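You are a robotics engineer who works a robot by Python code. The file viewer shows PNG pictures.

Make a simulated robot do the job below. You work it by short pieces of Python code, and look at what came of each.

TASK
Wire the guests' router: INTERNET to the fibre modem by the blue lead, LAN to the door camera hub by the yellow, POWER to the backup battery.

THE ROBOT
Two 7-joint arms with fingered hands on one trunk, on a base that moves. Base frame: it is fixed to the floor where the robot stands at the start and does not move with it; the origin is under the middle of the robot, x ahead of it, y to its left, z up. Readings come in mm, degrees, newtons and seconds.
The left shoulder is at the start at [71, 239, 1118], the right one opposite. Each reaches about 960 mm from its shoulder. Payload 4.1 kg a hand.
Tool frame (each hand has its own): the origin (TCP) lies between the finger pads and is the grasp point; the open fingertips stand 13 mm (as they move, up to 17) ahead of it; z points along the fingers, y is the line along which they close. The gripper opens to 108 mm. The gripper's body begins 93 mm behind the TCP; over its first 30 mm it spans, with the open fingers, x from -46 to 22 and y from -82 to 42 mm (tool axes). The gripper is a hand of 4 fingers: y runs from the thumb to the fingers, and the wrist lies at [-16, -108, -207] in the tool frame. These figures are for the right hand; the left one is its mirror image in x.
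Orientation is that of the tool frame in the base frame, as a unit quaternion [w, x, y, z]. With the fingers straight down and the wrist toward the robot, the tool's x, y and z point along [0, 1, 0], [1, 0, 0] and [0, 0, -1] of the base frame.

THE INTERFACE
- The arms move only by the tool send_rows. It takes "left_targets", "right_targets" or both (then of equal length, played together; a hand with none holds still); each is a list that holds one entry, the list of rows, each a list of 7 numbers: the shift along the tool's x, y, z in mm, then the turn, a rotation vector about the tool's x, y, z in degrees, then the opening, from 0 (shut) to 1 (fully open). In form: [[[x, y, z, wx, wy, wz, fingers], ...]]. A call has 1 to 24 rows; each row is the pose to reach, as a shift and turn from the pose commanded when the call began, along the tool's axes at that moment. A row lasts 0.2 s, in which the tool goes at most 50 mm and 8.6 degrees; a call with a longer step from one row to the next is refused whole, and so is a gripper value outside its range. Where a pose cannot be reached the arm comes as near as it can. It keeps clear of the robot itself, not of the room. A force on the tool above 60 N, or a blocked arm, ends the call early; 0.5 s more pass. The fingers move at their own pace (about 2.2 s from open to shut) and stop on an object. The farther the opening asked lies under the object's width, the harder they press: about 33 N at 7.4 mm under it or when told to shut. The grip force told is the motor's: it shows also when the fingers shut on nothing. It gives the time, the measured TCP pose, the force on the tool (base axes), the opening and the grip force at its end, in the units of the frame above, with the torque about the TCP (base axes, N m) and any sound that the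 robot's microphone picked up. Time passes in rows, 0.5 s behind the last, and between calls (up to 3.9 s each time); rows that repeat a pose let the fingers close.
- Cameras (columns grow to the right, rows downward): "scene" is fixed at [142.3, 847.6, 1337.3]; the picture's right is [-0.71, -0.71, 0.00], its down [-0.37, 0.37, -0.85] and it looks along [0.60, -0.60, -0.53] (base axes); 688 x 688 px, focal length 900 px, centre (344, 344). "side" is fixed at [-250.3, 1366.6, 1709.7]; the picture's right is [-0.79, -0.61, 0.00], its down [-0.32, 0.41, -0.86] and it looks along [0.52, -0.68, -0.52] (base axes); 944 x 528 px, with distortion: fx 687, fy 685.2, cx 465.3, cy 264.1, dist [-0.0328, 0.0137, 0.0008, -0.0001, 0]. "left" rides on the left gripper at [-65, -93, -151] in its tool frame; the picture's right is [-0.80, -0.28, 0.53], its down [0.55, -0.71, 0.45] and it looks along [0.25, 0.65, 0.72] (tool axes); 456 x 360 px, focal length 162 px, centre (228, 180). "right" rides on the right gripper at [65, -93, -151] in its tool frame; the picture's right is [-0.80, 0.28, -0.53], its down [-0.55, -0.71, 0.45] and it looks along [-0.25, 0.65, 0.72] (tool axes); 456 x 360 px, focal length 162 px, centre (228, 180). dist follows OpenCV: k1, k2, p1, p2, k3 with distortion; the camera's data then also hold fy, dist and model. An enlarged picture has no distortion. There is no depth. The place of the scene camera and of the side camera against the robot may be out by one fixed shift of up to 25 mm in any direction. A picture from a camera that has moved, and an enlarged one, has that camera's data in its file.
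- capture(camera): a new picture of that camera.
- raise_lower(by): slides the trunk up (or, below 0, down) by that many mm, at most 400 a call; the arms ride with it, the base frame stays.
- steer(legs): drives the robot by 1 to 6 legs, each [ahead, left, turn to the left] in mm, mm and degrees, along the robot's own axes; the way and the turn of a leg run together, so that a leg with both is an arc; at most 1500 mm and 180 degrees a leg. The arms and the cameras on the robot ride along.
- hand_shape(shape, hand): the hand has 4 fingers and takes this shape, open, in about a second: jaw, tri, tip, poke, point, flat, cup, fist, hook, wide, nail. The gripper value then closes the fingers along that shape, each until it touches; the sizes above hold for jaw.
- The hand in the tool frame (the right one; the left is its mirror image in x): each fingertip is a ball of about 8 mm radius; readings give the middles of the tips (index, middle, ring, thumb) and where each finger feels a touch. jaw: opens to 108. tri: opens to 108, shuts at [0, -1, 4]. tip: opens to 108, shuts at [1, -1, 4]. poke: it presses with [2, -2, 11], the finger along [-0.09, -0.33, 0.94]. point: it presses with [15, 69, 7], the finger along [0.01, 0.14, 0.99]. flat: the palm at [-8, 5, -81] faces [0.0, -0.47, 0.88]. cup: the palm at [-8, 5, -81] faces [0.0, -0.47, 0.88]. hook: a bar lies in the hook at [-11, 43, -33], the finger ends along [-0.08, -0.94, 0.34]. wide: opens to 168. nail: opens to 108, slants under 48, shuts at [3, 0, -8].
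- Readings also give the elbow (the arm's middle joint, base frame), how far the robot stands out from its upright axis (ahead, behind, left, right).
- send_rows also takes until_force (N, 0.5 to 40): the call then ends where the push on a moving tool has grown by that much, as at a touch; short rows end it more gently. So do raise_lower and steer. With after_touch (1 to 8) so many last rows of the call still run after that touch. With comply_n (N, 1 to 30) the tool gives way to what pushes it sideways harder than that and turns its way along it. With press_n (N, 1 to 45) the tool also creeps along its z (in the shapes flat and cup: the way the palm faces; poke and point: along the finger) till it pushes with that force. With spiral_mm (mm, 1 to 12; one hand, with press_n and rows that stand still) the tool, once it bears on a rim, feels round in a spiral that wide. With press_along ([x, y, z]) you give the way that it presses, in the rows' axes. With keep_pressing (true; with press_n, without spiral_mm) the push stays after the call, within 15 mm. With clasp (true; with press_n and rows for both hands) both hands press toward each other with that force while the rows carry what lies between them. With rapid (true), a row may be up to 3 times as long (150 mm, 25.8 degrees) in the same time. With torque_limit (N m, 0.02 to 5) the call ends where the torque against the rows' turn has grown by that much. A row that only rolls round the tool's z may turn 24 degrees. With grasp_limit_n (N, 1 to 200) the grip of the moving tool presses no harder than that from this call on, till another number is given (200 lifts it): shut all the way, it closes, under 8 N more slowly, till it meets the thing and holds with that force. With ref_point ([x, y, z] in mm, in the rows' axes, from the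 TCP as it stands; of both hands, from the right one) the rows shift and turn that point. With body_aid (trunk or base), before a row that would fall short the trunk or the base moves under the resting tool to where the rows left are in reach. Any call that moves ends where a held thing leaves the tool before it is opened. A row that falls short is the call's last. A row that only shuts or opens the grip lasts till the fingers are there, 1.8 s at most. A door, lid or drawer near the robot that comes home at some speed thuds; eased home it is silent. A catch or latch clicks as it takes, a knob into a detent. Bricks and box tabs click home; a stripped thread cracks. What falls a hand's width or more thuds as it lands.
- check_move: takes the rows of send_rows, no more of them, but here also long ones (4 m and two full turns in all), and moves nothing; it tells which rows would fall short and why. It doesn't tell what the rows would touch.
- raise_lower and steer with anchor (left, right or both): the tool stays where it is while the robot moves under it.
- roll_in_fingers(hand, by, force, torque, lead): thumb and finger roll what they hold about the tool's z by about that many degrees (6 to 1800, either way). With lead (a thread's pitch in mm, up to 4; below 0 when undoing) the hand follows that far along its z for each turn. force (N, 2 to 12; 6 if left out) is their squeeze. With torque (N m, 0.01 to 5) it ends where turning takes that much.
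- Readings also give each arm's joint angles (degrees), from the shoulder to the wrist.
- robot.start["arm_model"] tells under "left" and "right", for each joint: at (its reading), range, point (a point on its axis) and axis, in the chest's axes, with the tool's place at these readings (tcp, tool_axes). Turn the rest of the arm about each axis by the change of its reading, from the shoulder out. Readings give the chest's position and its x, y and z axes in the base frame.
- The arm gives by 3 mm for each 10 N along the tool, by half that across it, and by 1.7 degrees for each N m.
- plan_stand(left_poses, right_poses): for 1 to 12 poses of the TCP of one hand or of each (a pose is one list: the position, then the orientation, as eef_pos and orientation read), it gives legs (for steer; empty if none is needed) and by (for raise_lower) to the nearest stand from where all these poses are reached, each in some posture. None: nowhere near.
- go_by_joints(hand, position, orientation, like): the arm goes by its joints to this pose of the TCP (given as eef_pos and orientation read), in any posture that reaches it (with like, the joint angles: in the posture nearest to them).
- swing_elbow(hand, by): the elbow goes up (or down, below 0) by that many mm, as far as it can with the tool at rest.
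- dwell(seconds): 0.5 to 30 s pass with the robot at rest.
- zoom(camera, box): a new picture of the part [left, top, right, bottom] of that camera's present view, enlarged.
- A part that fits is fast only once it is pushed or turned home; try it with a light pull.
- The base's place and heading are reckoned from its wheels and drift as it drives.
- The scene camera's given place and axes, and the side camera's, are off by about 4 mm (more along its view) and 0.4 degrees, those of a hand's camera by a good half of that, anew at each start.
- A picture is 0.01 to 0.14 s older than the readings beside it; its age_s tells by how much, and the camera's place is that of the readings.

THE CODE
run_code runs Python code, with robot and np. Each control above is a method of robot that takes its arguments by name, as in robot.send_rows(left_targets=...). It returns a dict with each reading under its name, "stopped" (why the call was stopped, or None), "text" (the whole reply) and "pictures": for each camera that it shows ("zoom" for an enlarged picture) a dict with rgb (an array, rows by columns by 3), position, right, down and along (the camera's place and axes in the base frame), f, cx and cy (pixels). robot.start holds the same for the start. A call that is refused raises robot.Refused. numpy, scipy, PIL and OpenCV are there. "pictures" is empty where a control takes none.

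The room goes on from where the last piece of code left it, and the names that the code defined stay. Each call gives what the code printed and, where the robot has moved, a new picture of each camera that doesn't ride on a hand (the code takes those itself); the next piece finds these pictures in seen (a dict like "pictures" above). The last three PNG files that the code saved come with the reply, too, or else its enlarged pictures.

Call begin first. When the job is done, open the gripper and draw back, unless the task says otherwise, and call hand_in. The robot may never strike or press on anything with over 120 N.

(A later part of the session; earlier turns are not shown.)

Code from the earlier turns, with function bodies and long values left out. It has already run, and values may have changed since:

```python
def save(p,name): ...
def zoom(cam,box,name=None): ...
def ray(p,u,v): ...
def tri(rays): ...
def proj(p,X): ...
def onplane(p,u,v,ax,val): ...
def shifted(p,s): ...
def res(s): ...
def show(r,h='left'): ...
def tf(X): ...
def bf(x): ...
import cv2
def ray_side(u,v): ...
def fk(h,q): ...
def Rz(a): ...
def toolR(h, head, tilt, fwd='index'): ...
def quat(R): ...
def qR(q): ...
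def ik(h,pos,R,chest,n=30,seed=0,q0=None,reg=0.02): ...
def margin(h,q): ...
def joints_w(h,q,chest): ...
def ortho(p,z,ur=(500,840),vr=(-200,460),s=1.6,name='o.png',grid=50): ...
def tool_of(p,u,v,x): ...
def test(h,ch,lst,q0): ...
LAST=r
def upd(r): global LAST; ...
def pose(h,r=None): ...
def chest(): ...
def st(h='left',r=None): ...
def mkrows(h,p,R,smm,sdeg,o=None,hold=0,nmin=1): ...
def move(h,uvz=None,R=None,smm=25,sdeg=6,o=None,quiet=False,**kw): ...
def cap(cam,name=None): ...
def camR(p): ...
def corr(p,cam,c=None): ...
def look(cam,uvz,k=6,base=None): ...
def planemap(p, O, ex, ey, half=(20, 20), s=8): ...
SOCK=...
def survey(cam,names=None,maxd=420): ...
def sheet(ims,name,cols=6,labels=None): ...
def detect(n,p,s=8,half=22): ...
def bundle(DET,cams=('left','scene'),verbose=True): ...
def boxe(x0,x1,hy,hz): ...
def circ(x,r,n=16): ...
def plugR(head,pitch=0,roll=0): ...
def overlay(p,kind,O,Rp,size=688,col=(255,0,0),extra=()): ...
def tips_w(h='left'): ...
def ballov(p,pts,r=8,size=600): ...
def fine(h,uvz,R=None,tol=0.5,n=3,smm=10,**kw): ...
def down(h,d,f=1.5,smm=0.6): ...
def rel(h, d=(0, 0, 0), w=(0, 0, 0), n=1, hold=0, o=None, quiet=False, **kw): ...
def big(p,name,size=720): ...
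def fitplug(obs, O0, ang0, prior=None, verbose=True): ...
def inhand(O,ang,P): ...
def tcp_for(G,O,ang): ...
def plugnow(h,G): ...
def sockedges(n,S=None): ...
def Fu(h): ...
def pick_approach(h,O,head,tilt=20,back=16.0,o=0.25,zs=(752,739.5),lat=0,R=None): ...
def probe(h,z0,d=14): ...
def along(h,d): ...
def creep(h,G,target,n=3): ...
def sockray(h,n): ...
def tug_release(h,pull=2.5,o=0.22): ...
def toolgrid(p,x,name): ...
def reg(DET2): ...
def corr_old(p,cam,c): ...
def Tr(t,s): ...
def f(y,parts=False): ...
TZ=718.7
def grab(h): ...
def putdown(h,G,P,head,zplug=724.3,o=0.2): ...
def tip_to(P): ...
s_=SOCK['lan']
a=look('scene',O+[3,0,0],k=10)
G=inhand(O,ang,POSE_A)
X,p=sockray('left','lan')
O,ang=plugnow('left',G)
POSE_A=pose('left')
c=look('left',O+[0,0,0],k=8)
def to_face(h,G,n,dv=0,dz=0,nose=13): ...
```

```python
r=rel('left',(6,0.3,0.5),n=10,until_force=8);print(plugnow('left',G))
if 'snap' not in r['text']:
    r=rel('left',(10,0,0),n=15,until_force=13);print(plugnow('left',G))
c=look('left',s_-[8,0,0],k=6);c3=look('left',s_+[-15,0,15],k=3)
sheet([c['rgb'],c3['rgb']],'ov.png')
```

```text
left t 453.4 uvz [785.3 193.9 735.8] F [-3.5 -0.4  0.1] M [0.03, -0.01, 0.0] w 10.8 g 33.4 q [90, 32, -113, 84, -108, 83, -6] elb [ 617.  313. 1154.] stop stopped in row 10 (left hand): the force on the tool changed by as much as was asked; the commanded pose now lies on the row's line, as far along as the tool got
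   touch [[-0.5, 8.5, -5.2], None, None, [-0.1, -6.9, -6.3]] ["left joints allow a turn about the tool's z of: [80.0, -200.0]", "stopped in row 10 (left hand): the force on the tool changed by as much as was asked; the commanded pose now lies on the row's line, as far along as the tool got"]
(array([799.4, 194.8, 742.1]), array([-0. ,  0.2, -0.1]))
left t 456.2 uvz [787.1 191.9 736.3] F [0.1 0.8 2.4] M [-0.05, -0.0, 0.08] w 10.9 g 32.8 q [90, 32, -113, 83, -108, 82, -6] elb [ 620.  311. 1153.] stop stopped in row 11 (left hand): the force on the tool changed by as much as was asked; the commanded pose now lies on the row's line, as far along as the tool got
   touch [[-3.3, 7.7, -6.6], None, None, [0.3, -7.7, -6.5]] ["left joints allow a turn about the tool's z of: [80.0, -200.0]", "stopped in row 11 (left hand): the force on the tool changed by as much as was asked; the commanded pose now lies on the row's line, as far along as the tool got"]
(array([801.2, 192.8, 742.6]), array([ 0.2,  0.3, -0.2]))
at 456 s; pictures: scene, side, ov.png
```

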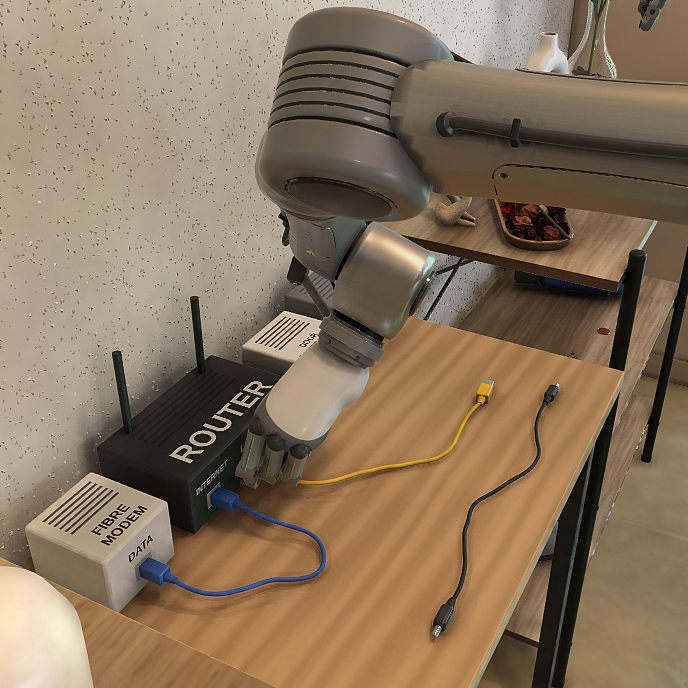

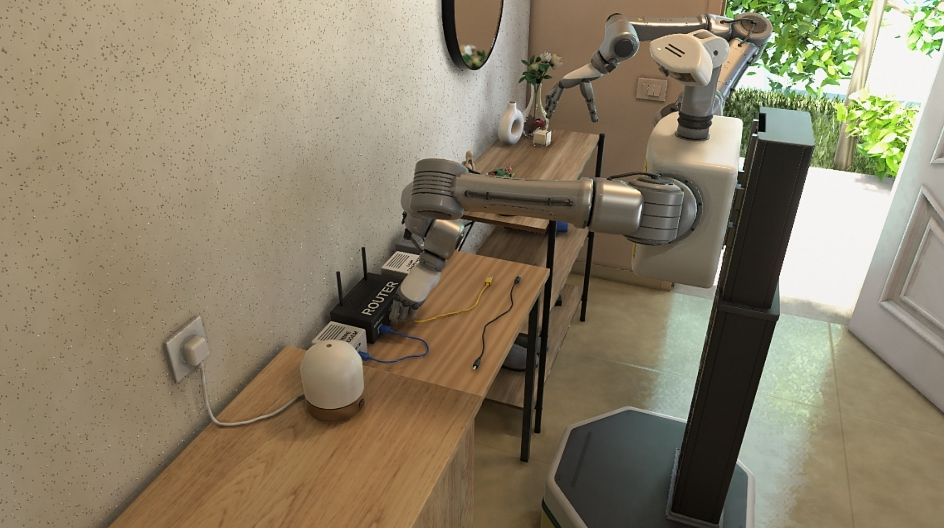

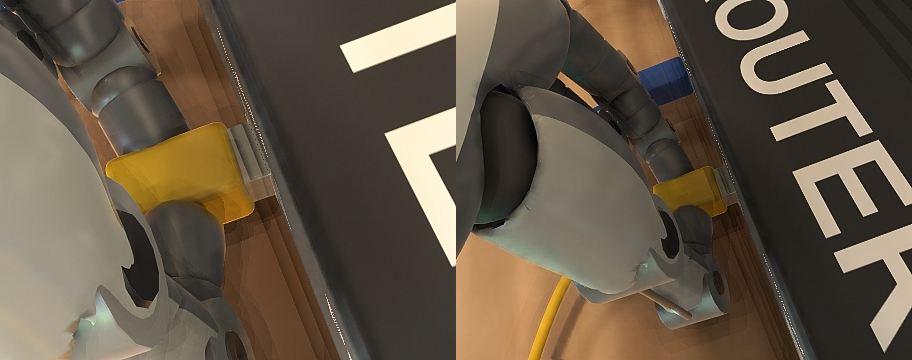

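```python
r=rel('left',(0,1.2,0.3),n=2,hold=2);print(plugnow('left',G))
r=rel('left',(13,0.8,0),n=20,until_force=20);print(plugnow('left',G))
c=look('left',s_-[8,0,0],k=6);c3=look('left',s_+[-15,0,15],k=3)
sheet([c['rgb'],c3['rgb']],'ov.png')
```

```text
left t 457.5 uvz [786.9 192.2 736.4] F [ 3.1 -0.6  2. ] M [-0.02, -0.03, 0.01] w 10.4 g 33.1 q [90, 32, -113, 83, -108, 82, -6] elb [ 620.  316. 1154.] stop None
   touch [[-3.3, 8.0, -7.4], None, None, [0.6, -7.6, -7.2]] ["left joints allow a turn about the tool's z of: [80.0, -200.0]"]
(array([801. , 193.1, 742.7]), array([ 0.1,  0.3, -0.2]))
left t 462.0 uvz [792.2 192.9 735.5] F [-17.7  -1.2   2. ] M [0.01, -0.13, 0.06] w 10.7 g 32.8 q [90, 32, -113, 81, -108, 82, -8] elb [ 622.  312. 1152.] stop None
   touch [[-3.5, 6.2, -7.1], None, None, [0.2, -6.6, -6.7]] ["left joints allow a turn about the tool's z of: [90.0, -200.0]", 'heard: snap']
(array([806.4, 193.8, 741.7]), array([ 0.1, -0.1, -0.2]))
at 462 s; pictures: scene, side, ov.png
```

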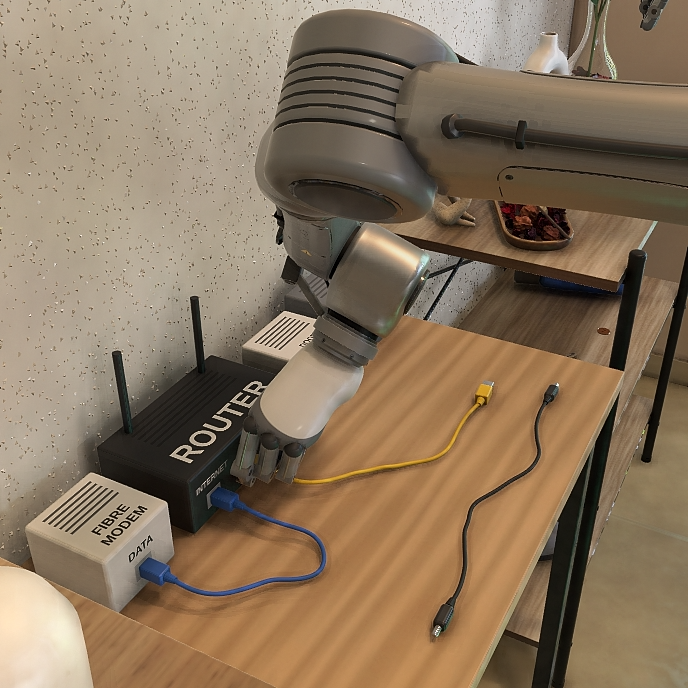

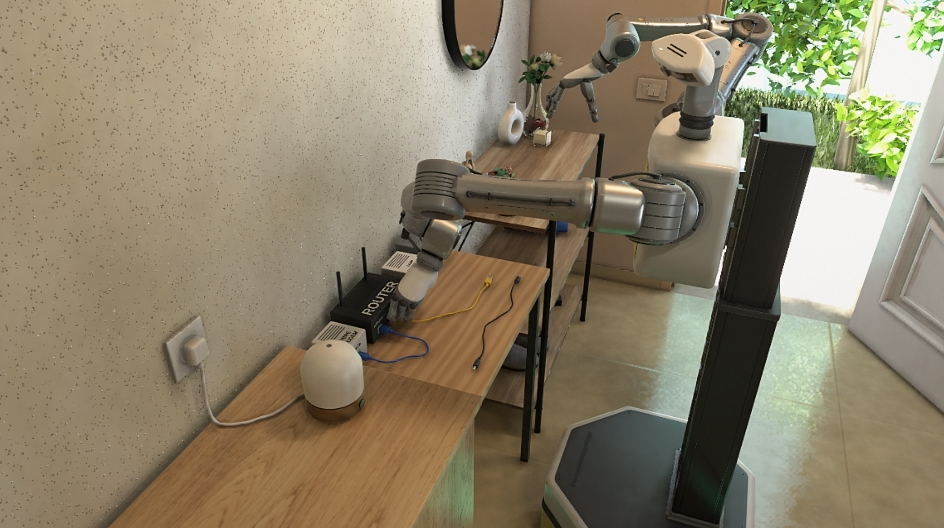

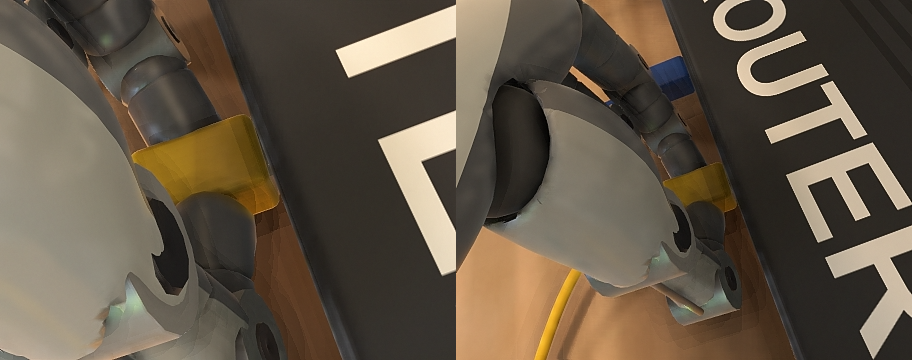

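```python
tug_release('left',o=0.2)
move('left',[700,60,810],toolR('left',-40,19),o=0.23,quiet=True)
move('left',[660,-100,830],toolR('left',-85,19),quiet=True)
s=cap('scene');ortho(corr(s,'scene'),TZ+5,name='o.png');
X=tf(onplane(corr(s,'scene'),485,392,2,728));print(X)
a=look('scene',X,k=10);save(a,'p2.png')
move('left',[X[0],X[1]+22,762],toolR('left',-90,19))
c=look('left',X,k=7);big(c,'p1.png')
```

```text
[792.2 192.8 735.7] [-12.   -2.6   2.9]
[792.  192.9 735.9] [-6.8 -2.1  2.5]
[790.8 193.7 735.8] [ 0.6 -3.6  2.7]
[790.6 193.6 735.8] [ 2.4 -1.3  2.4]
[790.3 193.8 735.8] [ 4.1 -3.4  1.6]
left t 471.5 uvz [791.6 194.8 735.6] F [-0.5  0.2  0.1] M [-0.01, 0.0, -0.02] w 22.9 g 0.0 q [90, 32, -113, 82, -108, 82, -7] elb [ 622.  316. 1152.] stop None
   touch None ["left joints allow a turn about the tool's z of: [80.0, -200.0]"]
left t 473.3 uvz [779.8 192.9 770.2] F [ 0.8 -0.2  0.3] M [0.02, 0.02, 0.01] w 22.9 g 0.0 q [93, 35, -112, 88, -107, 84, -6] elb [ 613.  323. 1180.] stop None
   touch None ["left joints allow a turn about the tool's z of: [90.0, -200.0]"]
left t 475.3 uvz [699.3  63.1 810.4] F [ 0.3 -0.7  0.3] M [-0.03, 0.03, 0.01] w 25.9 g 0.2 q [102, 29, -110, 111, -121, 80, -12] elb [ 614.  271. 1233.] stop None
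    err 3.2 mm 0.2 deg
[645.1 -53.6 728. ]
left t 478.6 uvz [645.5 -30.8 762.3] F [-0.3 -0.2 -0.1] M [-0.01, 0.03, 0.05] w 25.9 g 0.0 q [100, 25, -114, 117, -148, 59, -32] elb [ 622.  252. 1208.] stop None
    err 1.0 mm 0.4 deg
at 479 s; pictures: scene, side, o.png, p2.png, p1.png
```

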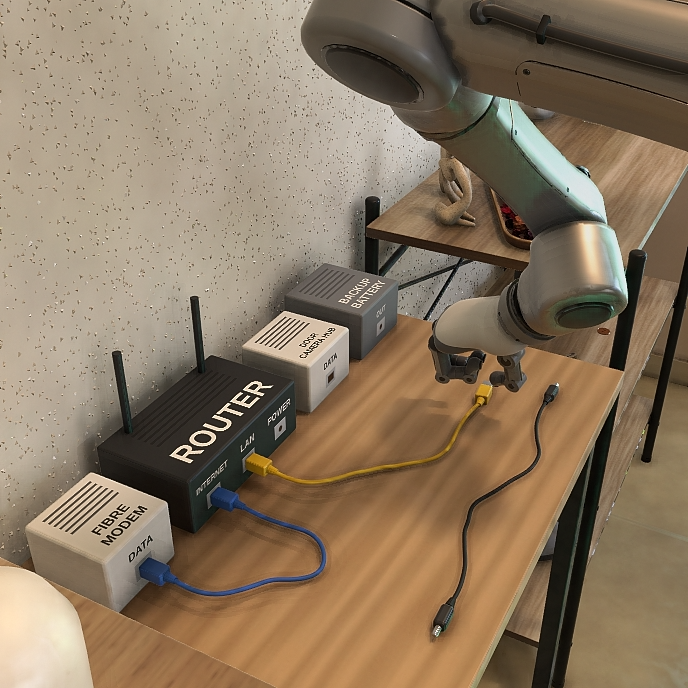

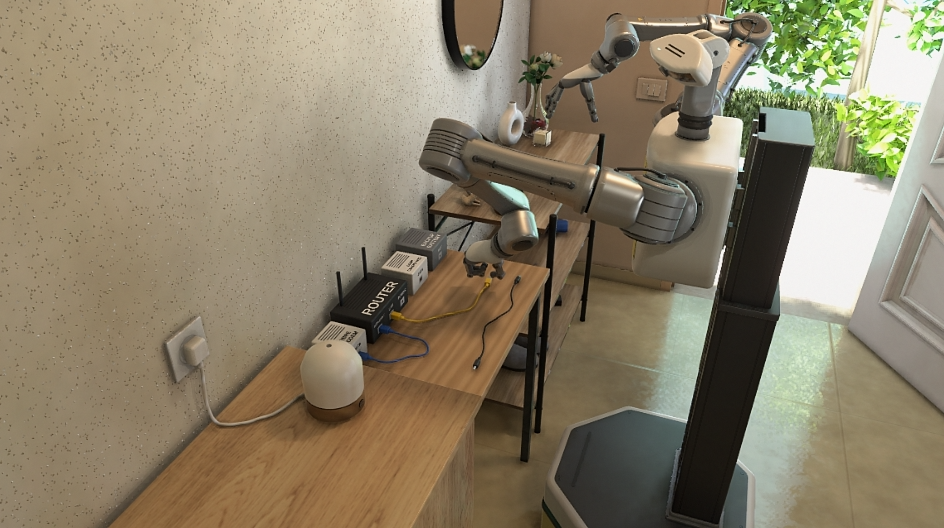

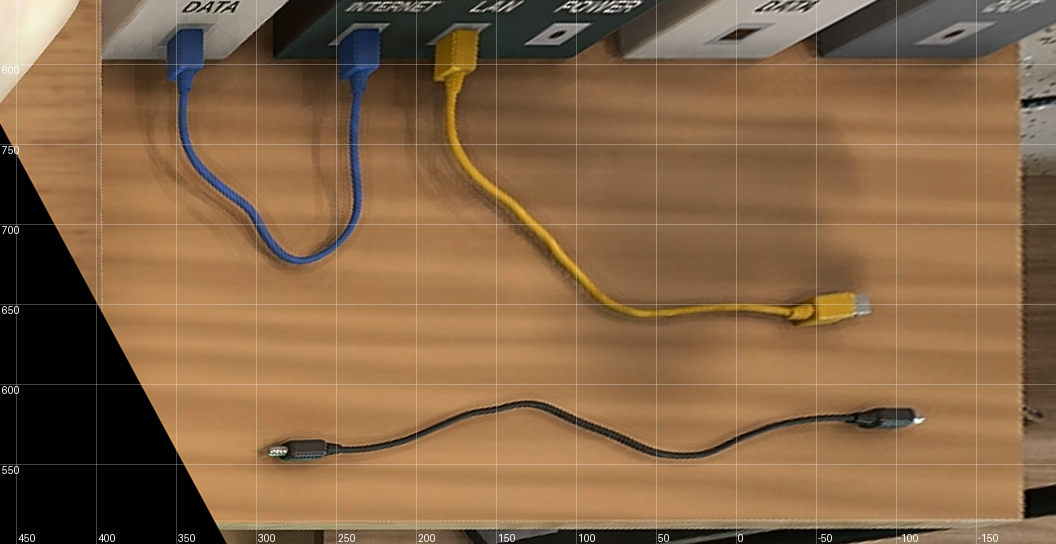

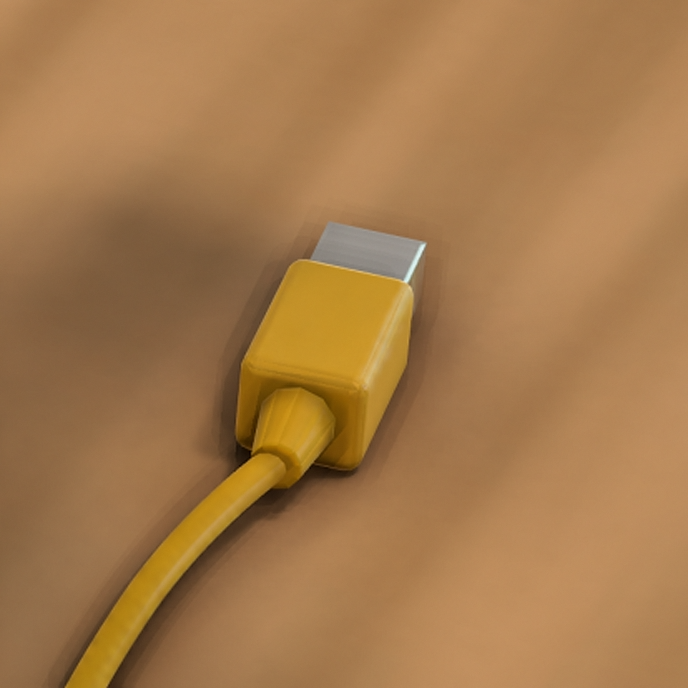

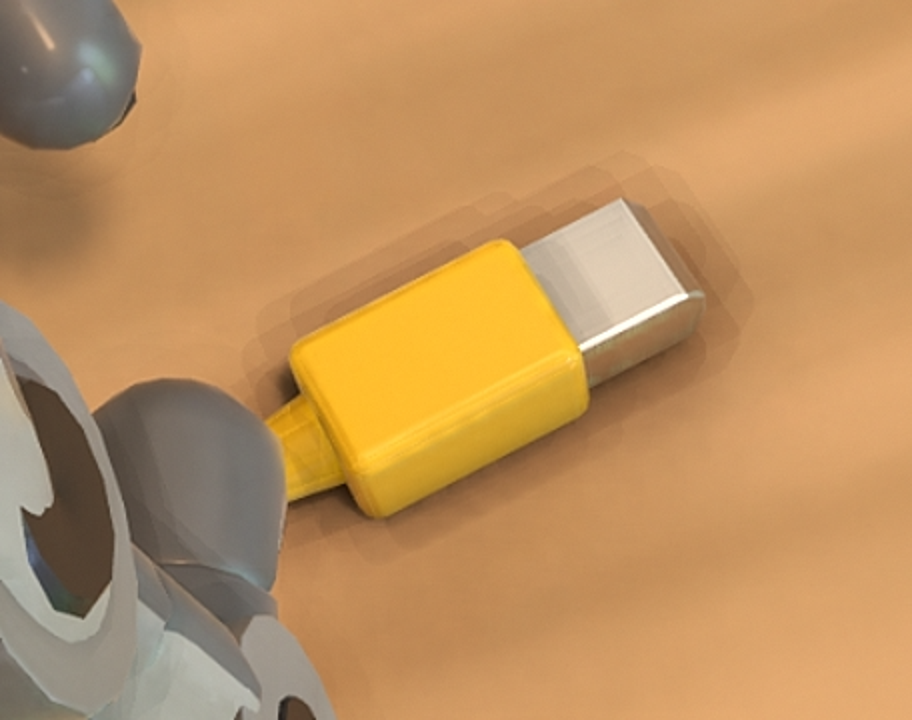

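```python
O,ang=fitplug([(a,1,dict(fl=(329,222),fr=(427,242),bl=(242,363),br=(366,390))),(c,2,dict(rl=(519,250),fl=(622,198),fr=(689,295),rr=(581,352),bl=(287,350),br=(354,468)))],[646,-65,724.7],[-84,0,0],prior=[10,10,1,10,2,2])
pick_approach('left',O,ang[0],tilt=19,back=13.5,o=0.23,zs=(742,726.5))
c0=look('left',O,k=6)
if tf(pose('left')[0])[2]<722: grab('left')
c=look('left',O,k=6);sheet([overlay(c0,'data',O,plugR(*ang),500),overlay(c,'data',O,plugR(*ang),500)],'ov.png')
```

```text
O [646.8 -63.7 725.1] head,pitch,roll [-84.    0.9  -1. ] sd [0.1 0.1 0.2 0.3 0.5 0.9] res [ 1.7  1.1  1.1  0.9  1.4  0.9 -0.1  0.2 -0.8 -0.2 -0.6 -1.  -0.8 -0.7
 -0.3 -1.2  0.7 -2.1  0.7  0.6  0.1  0.1  0.4  0.   0.4 -0.5]
left t 481.3 uvz [646.1 -50.7 726.5] F [-0.1 -0.2 -0.1] M [0.0, 0.0, 0.02] w 25.9 g 0.1 q [96, 20, -113, 112, -146, 65, -29] elb [ 626.  222. 1166.] stop None
    iters 2 err [ 0.7 -0.4  0. ] rot [0.4, -0.06, 0.07]
left t 484.2 uvz [646.4 -51.1 721.5] F [-0.1  0.1  2.5] M [0.03, 0.03, 0.02] w 23.5 g 0.0 q [95, 19, -113, 111, -147, 65, -29] elb [ 624.  219. 1164.] stop stopped in row 12 (left hand): the force on the tool changed by as much as was asked; the commanded pose now lies on the row's line, as far along as the tool got
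   touch [[4.2, 15.7, -0.5], None, None, [5.0, -15.2, 0.1]]
xy err [-1.   0.8  0. ]
left t 484.6 uvz [644.1 -50.7 720.5] F [0.6 0.  1.2] M [-0.01, -0.03, 0.01] w 25.0 g 0.0 q [95, 19, -113, 111, -147, 65, -29] elb [ 623.  224. 1163.] stop None
   touch [[3.7, 16.6, -0.1], None, None, [4.7, -14.7, -1.9]] ["left joints allow a turn about the tool's z of: [20.0, -270.0]"]
left t 487.7 uvz [644.  -49.4 720.3] F [-0.8 -0.2  3. ] M [-0.0, 0.02, 0.01] w 13.7 g 8.4 q [95, 19, -113, 111, -147, 65, -29] elb [ 624.  225. 1160.] stop None
   touch [[-1.1, 7.9, -6.2], None, None, [-0.3, -7.8, -7.3]] ["left joints allow a turn about the tool's z of: [20.0, -270.0]"]
left t 489.2 uvz [643.8 -49.4 719.9] F [-0.7 -0.5  1.4] M [0.03, 0.02, -0.02] w 12.3 g 20.3 q [95, 19, -113, 111, -147, 65, -29] elb [ 626.  221. 1163.] stop None
   touch [[-2.3, 8.3, -8.2], None, None, [0.3, -7.4, -7.3]] ["left joints allow a turn about the tool's z of: [20.0, -270.0]"]
at 489 s; pictures: scene, side, ov.png
```

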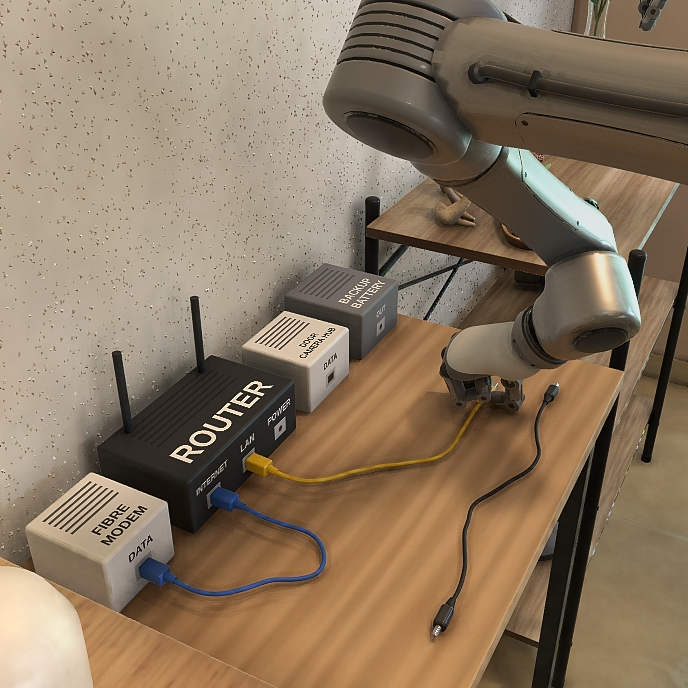

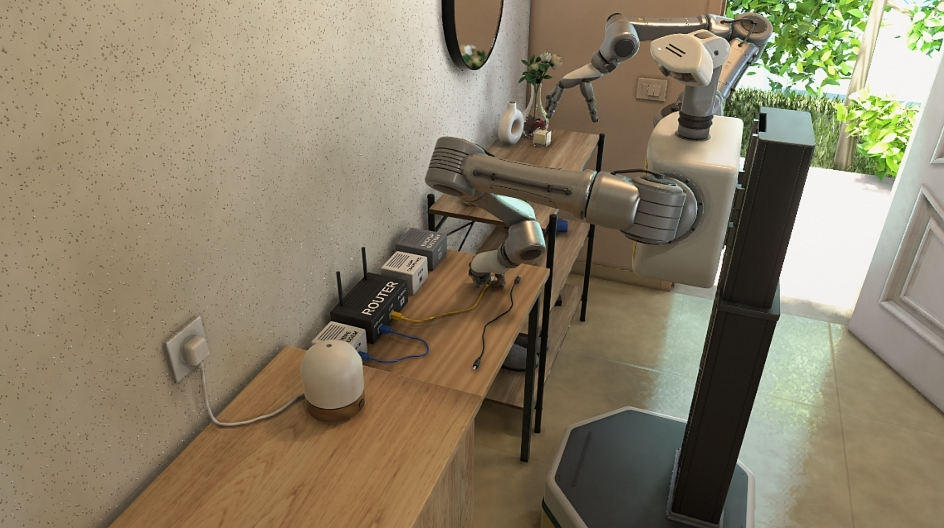

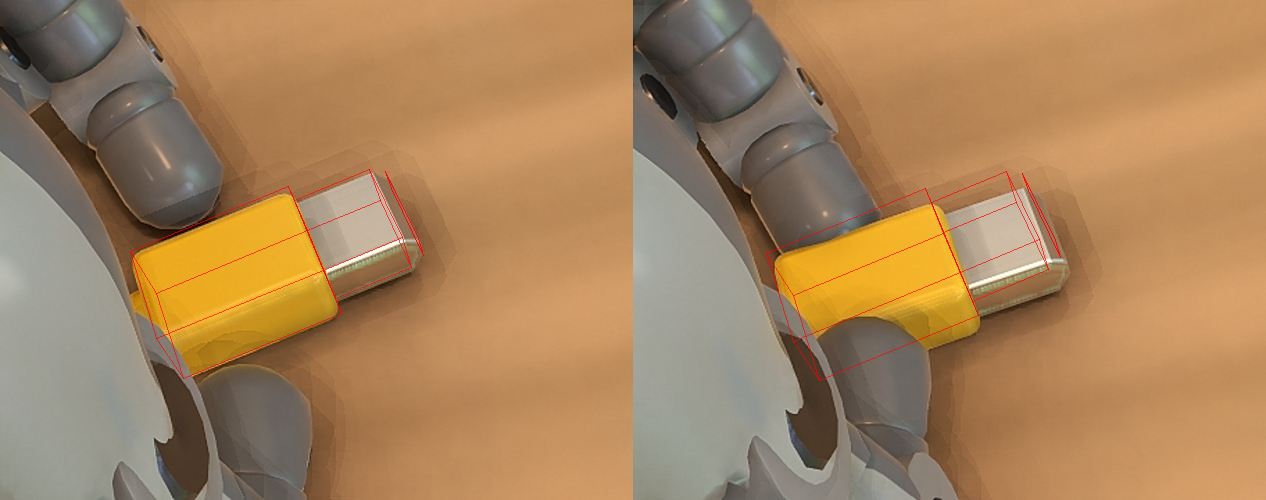

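```python
G=inhand(O+Rz(ang[0])@[0.4,-2.0,0],[ang[0]-1.5,0,0],pose('left'))
rel('left',(2,4,22),n=5,hold=1,quiet=True);rel('left',hold=2,grasp_limit_n=200)
s_=SOCK['hub']
move('left',*tcp_for(G,[705,-15,750],[-40,0,0]),smm=7,sdeg=4)
move('left',*tcp_for(G,[752,22,745],[11,0,0]),smm=6,sdeg=4)
O,ang=plugnow('left',G);POSE_A=pose('left');print(O,ang)
a=look('scene',O+[3,0,0],k=10);c=look('left',O+[-3,0,0],k=8)
save(a,'p2.png');big(c,'p1.png')
```

```text
left t 492.1 uvz [645.7 -44.6 739.3] F [ 0.7  0.1 -0.1] M [0.04, 0.03, 0.02] w 10.1 g 14.5 q [97, 21, -112, 113, -145, 65, -30] elb [ 623.  226. 1180.] stop None
   touch [[-2.9, 7.1, -8.5], None, None, [0.0, -8.1, -7.6]] ["left joints allow a turn about the tool's z of: [20.0, -270.0]"]
left t 495.0 uvz [694.9  -6.1 745.6] F [ 0.1  1.1 -0.4] M [0.01, -0.03, 0.01] w 10.1 g 14.3 q [92, 18, -104, 99, -125, 87, -13] elb [ 625.  217. 1141.] stop None
    err 1.7 mm 0.1 deg
left t 498.1 uvz [735.2  19.1 739.7] F [-0.1 -0.5 -0.3] M [0.03, -0.03, 0.01] w 10.1 g 15.2 q [85, 11, -96, 68, -106, 102, 3] elb [ 619.  191. 1083.] stop None
    err 2.1 mm 0.4 deg
[749.9  21.8 744.9] [10.7 -0.1 -0.2]
at 498 s; pictures: scene, side, p2.png, p1.png
```

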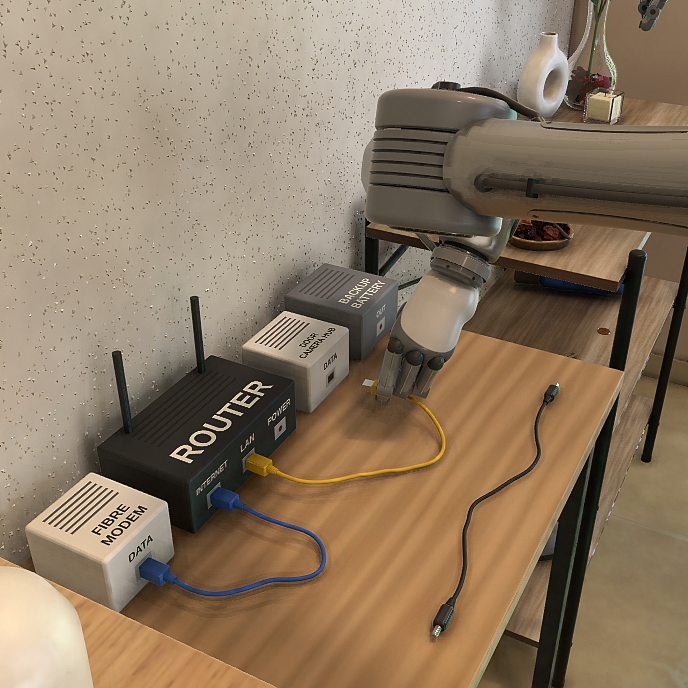

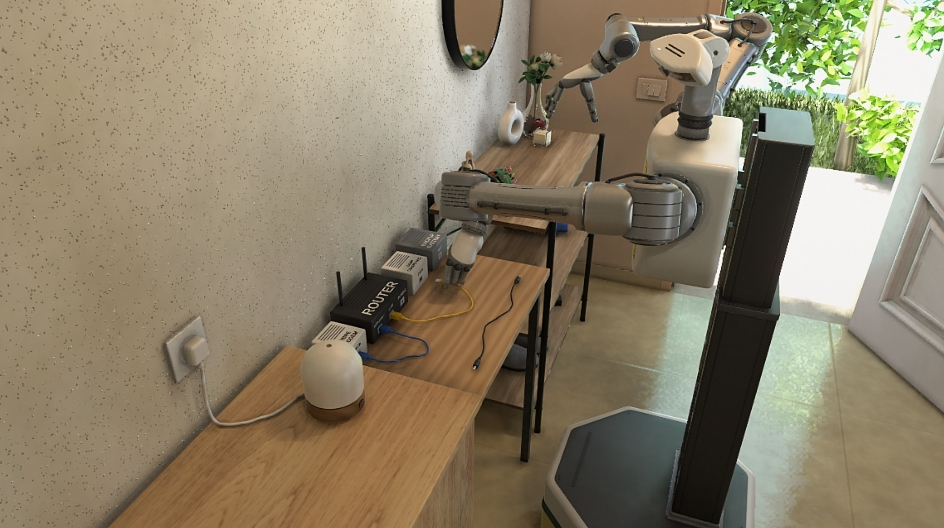

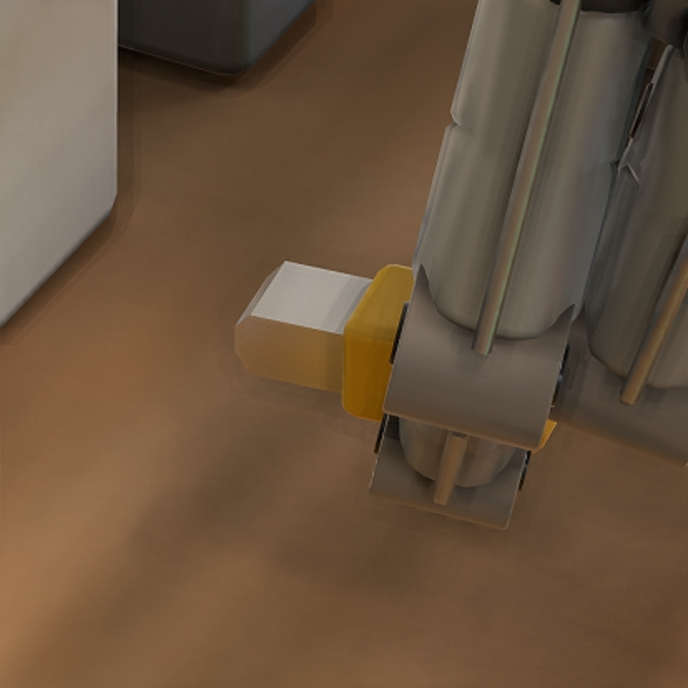

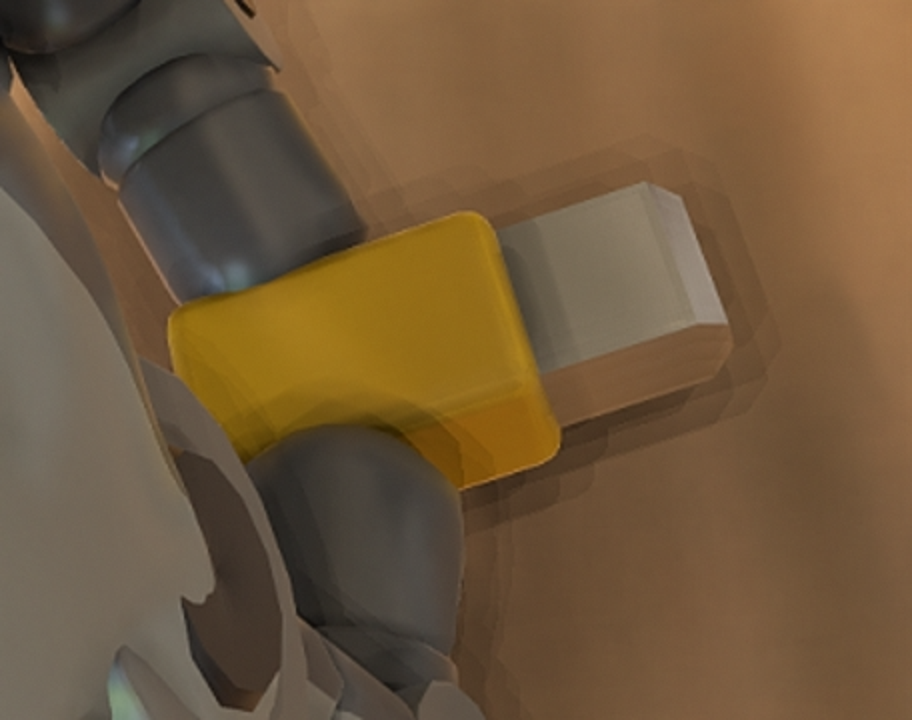

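```python
O,ang=fitplug([(c,2,dict(rl=(495,231),fl=(645,182),fr=(696,325),rr=(539,375),frb=(712,378),bl=(162,312))),(a,1,dict(fr=(286,261),fl=(250,316),flb=(251,375)))],O,ang,prior=[5,2,2,15,15,10])
G=inhand(O,ang,POSE_A)
move('left',*tcp_for(G,s_+[-46,0,0],[0,0,0]),smm=3,sdeg=2)
creep('left',G,s_+[-36,0,0])
X,p=sockray('left','hub')
O,ang=plugnow('left',G);POSE_A=pose('left')
c=look('left',O+[0,0,0],k=8)
sheet([overlay(c,'data',O,plugR(*ang),600,extra=sockedges('hub')),overlay(p,'data',O,plugR(*ang),600,extra=sockedges('hub'))],'ov.png')
```

```text
O [751.7  21.8 746.4] head,pitch,roll [ 8.2 -1.2 -0.1] sd [0.1 0.1 0.2 0.6 0.9 1.1] res [-1.5  1.2 -1.3  1.  -0.3 -0.1 -0.4  0.3 -1.3  0.9  1.  -0.6 -2.5 -0.1
 -1.2 -0.5 -1.3 -0.5  0.4  0.   0.8 -0.2 -0.1  0. ]
left t 499.6 uvz [743.8  22.4 736.6] F [ 0.1 -0.9  0.2] M [0.01, -0.0, -0.02] w 10.1 g 14.5 q [86, 13, -99, 72, -110, 99, 0] elb [ 618.  193. 1092.] stop None
    err 1.9 mm 0.4 deg
plug [768.8  21.6 741.4] [ 0.4 -0.2  0.1] F [-0.3  0.7  0.6] None
socket seen at (z fixed) [804.9  23.8 742.2] vs [805.1  22.3 742.2]
at 501 s; pictures: scene, side, ov.png
```

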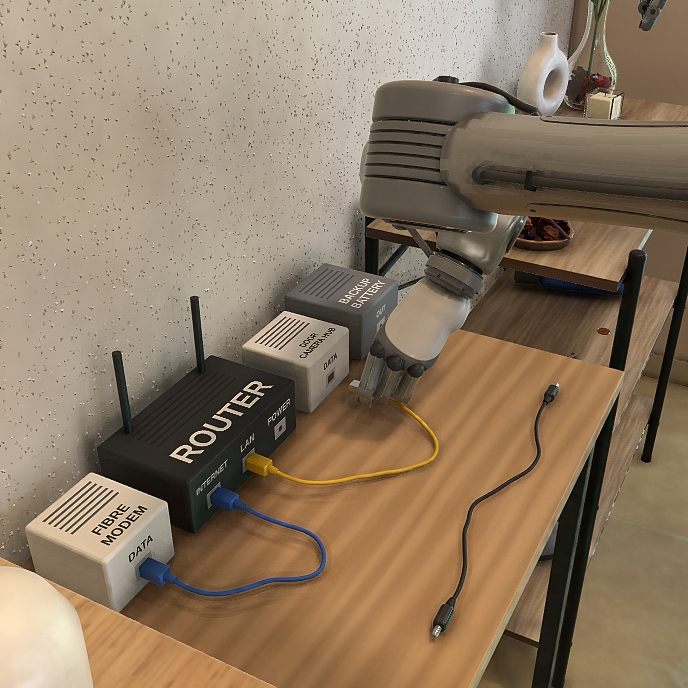

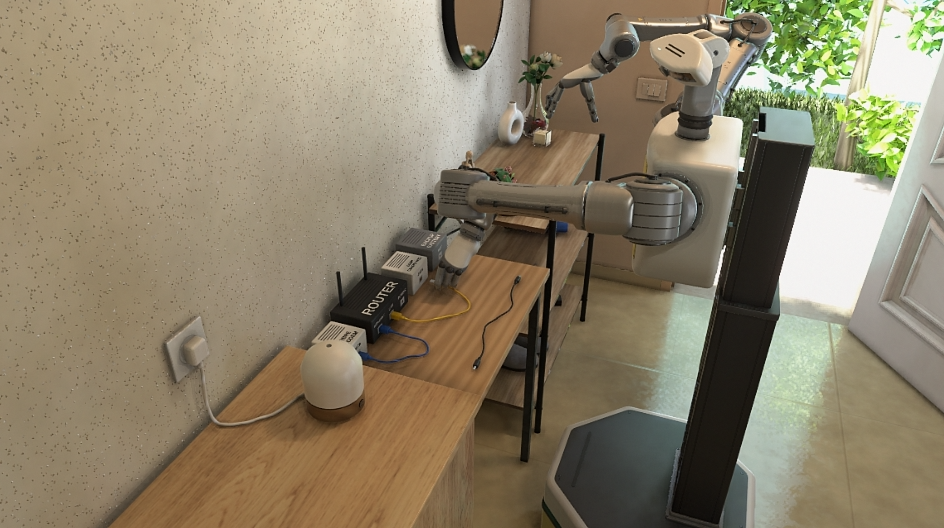

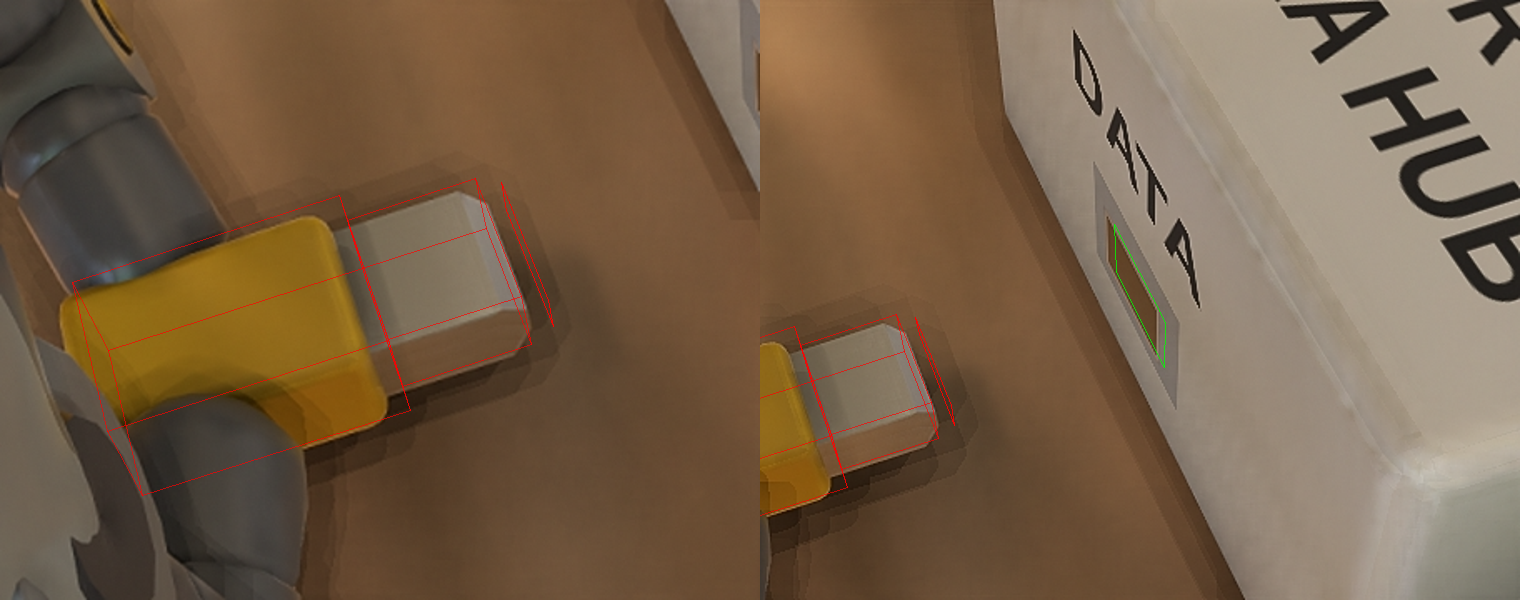

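```python
creep('left',G,s_+[-22,1.3,0],n=6);creep('left',G,s_+[-15,1.3,0])
c=look('left',s_-[6,0,0],k=9);big(c,'p1.png');a=look('scene',s_-[5,0,0],k=14);save(a,'p2.png')
```

```text
plug [784.6  24.2 742.4] [ 0.4 -0.2  0.1] F [-1.3 -0.1  0.2] None
plug [790.7  22.2 742.1] [ 0.4 -0.2  0.1] F [-0.4  0.   0.4] None
at 504 s; pictures: scene, side, p1.png, p2.png
```

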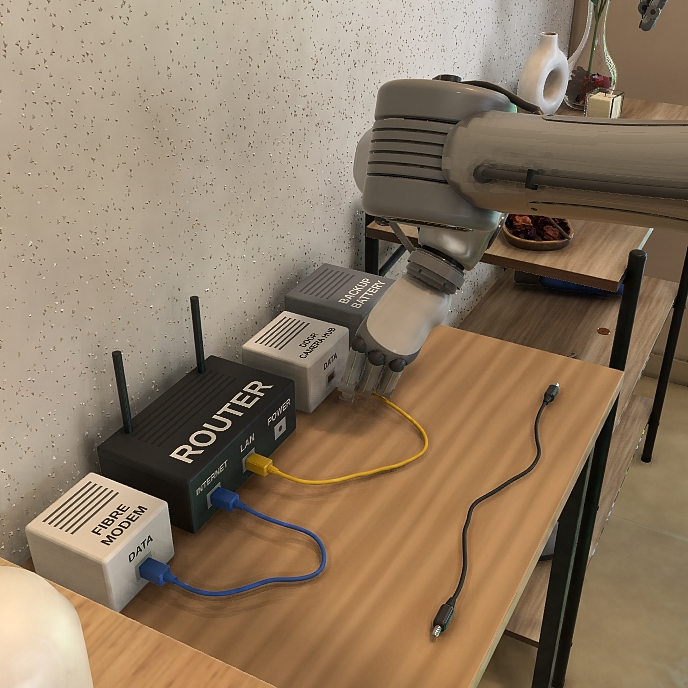

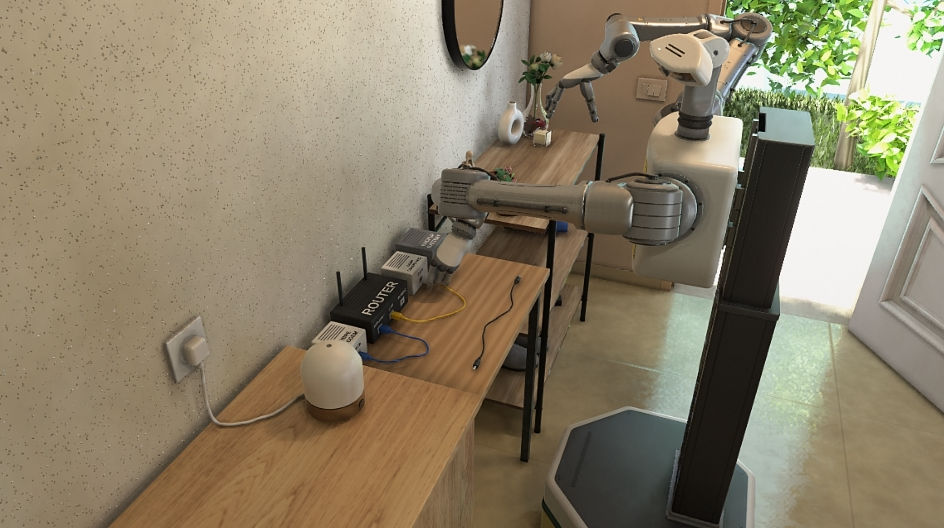

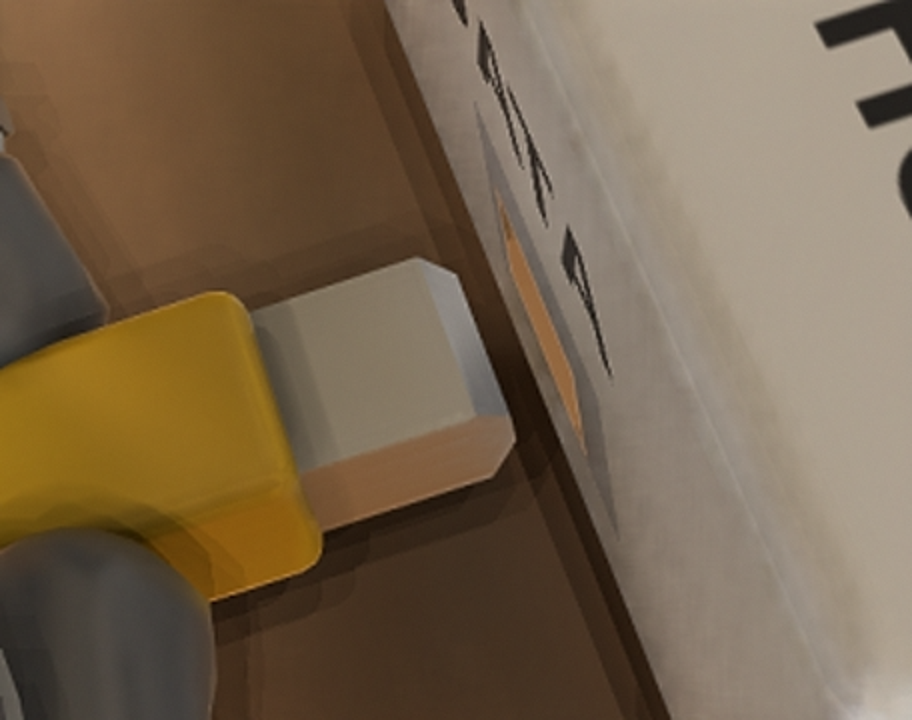

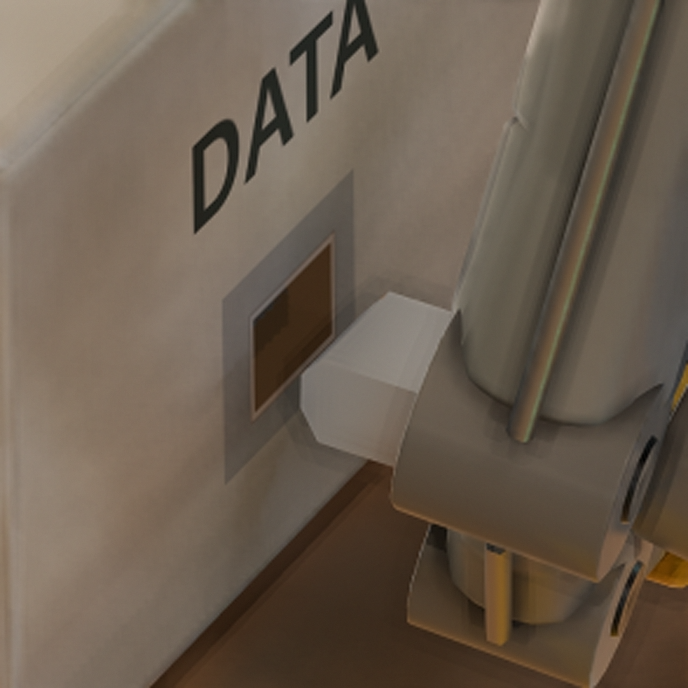

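```python
def offset(c,sc_,pc,a,sa,pa,k=2):
    qc=corr(c,c['cam']);qa=corr(a,a['cam'])
    Sx,e1=tri([ray(qc,sc_[0]/k,sc_[1]/k),ray(qa,*sa)]);Px,e2=tri([ray(qc,pc[0]/k,pc[1]/k),ray(qa,*pa)])
    print('socket',tf(Sx),e1,'plug',tf(Px),e2,'need',tf(Sx-Px));return tf(Sx-Px)
d=offset(c,(543,327),(455,367),a,(292.5,326),(354.5,367.5))
rel('left',(1,d[1],d[2]),n=2,quiet=True);print(plugnow('left',G))
rel('left',(8,0,0),n=14,until_force=2.5);print(plugnow('left',G))
c=look('left',s_-[6,0,0],k=9);big(c,'p1.png');a=look('scene',s_-[5,0,0],k=14);save(a,'p2.png')
```

```text
socket [805.1  22.5 742.4] [0.2, 0.2] plug [799.3  22.8 740.4] [0.1, 0.1] need [ 5.8 -0.3  2. ]
(array([790.9,  23.1, 744.6]), array([ 0.4, -0.2,  0.1]))
left t 507.9 uvz [781.5  24.6 737.7] F [-3.2  2.3  0.1] M [-0.02, 0.02, 0.06] w 9.8 g 19.8 q [86, 12, -98, 64, -110, 97, -6] elb [ 620.  190. 1093.] stop stopped in row 14 (left hand): the force on the tool changed by as much as was asked; the commanded pose now lies on the row's line, as far along as the tool got
   touch [[-4.7, 8.2, -7.8], None, None, [-2.3, -7.1, -7.9]] ["left joints allow a turn about the tool's z of: [120.0, -230.0]", "stopped in row 14 (left hand): the force on the tool changed by as much as was asked; the commanded pose now lies on the row's line, as far along as the tool got"]
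(array([798. ,  25. , 744.8]), array([0.5, 0.2, 0.1]))
at 508 s; pictures: scene, side, p1.png, p2.png
```

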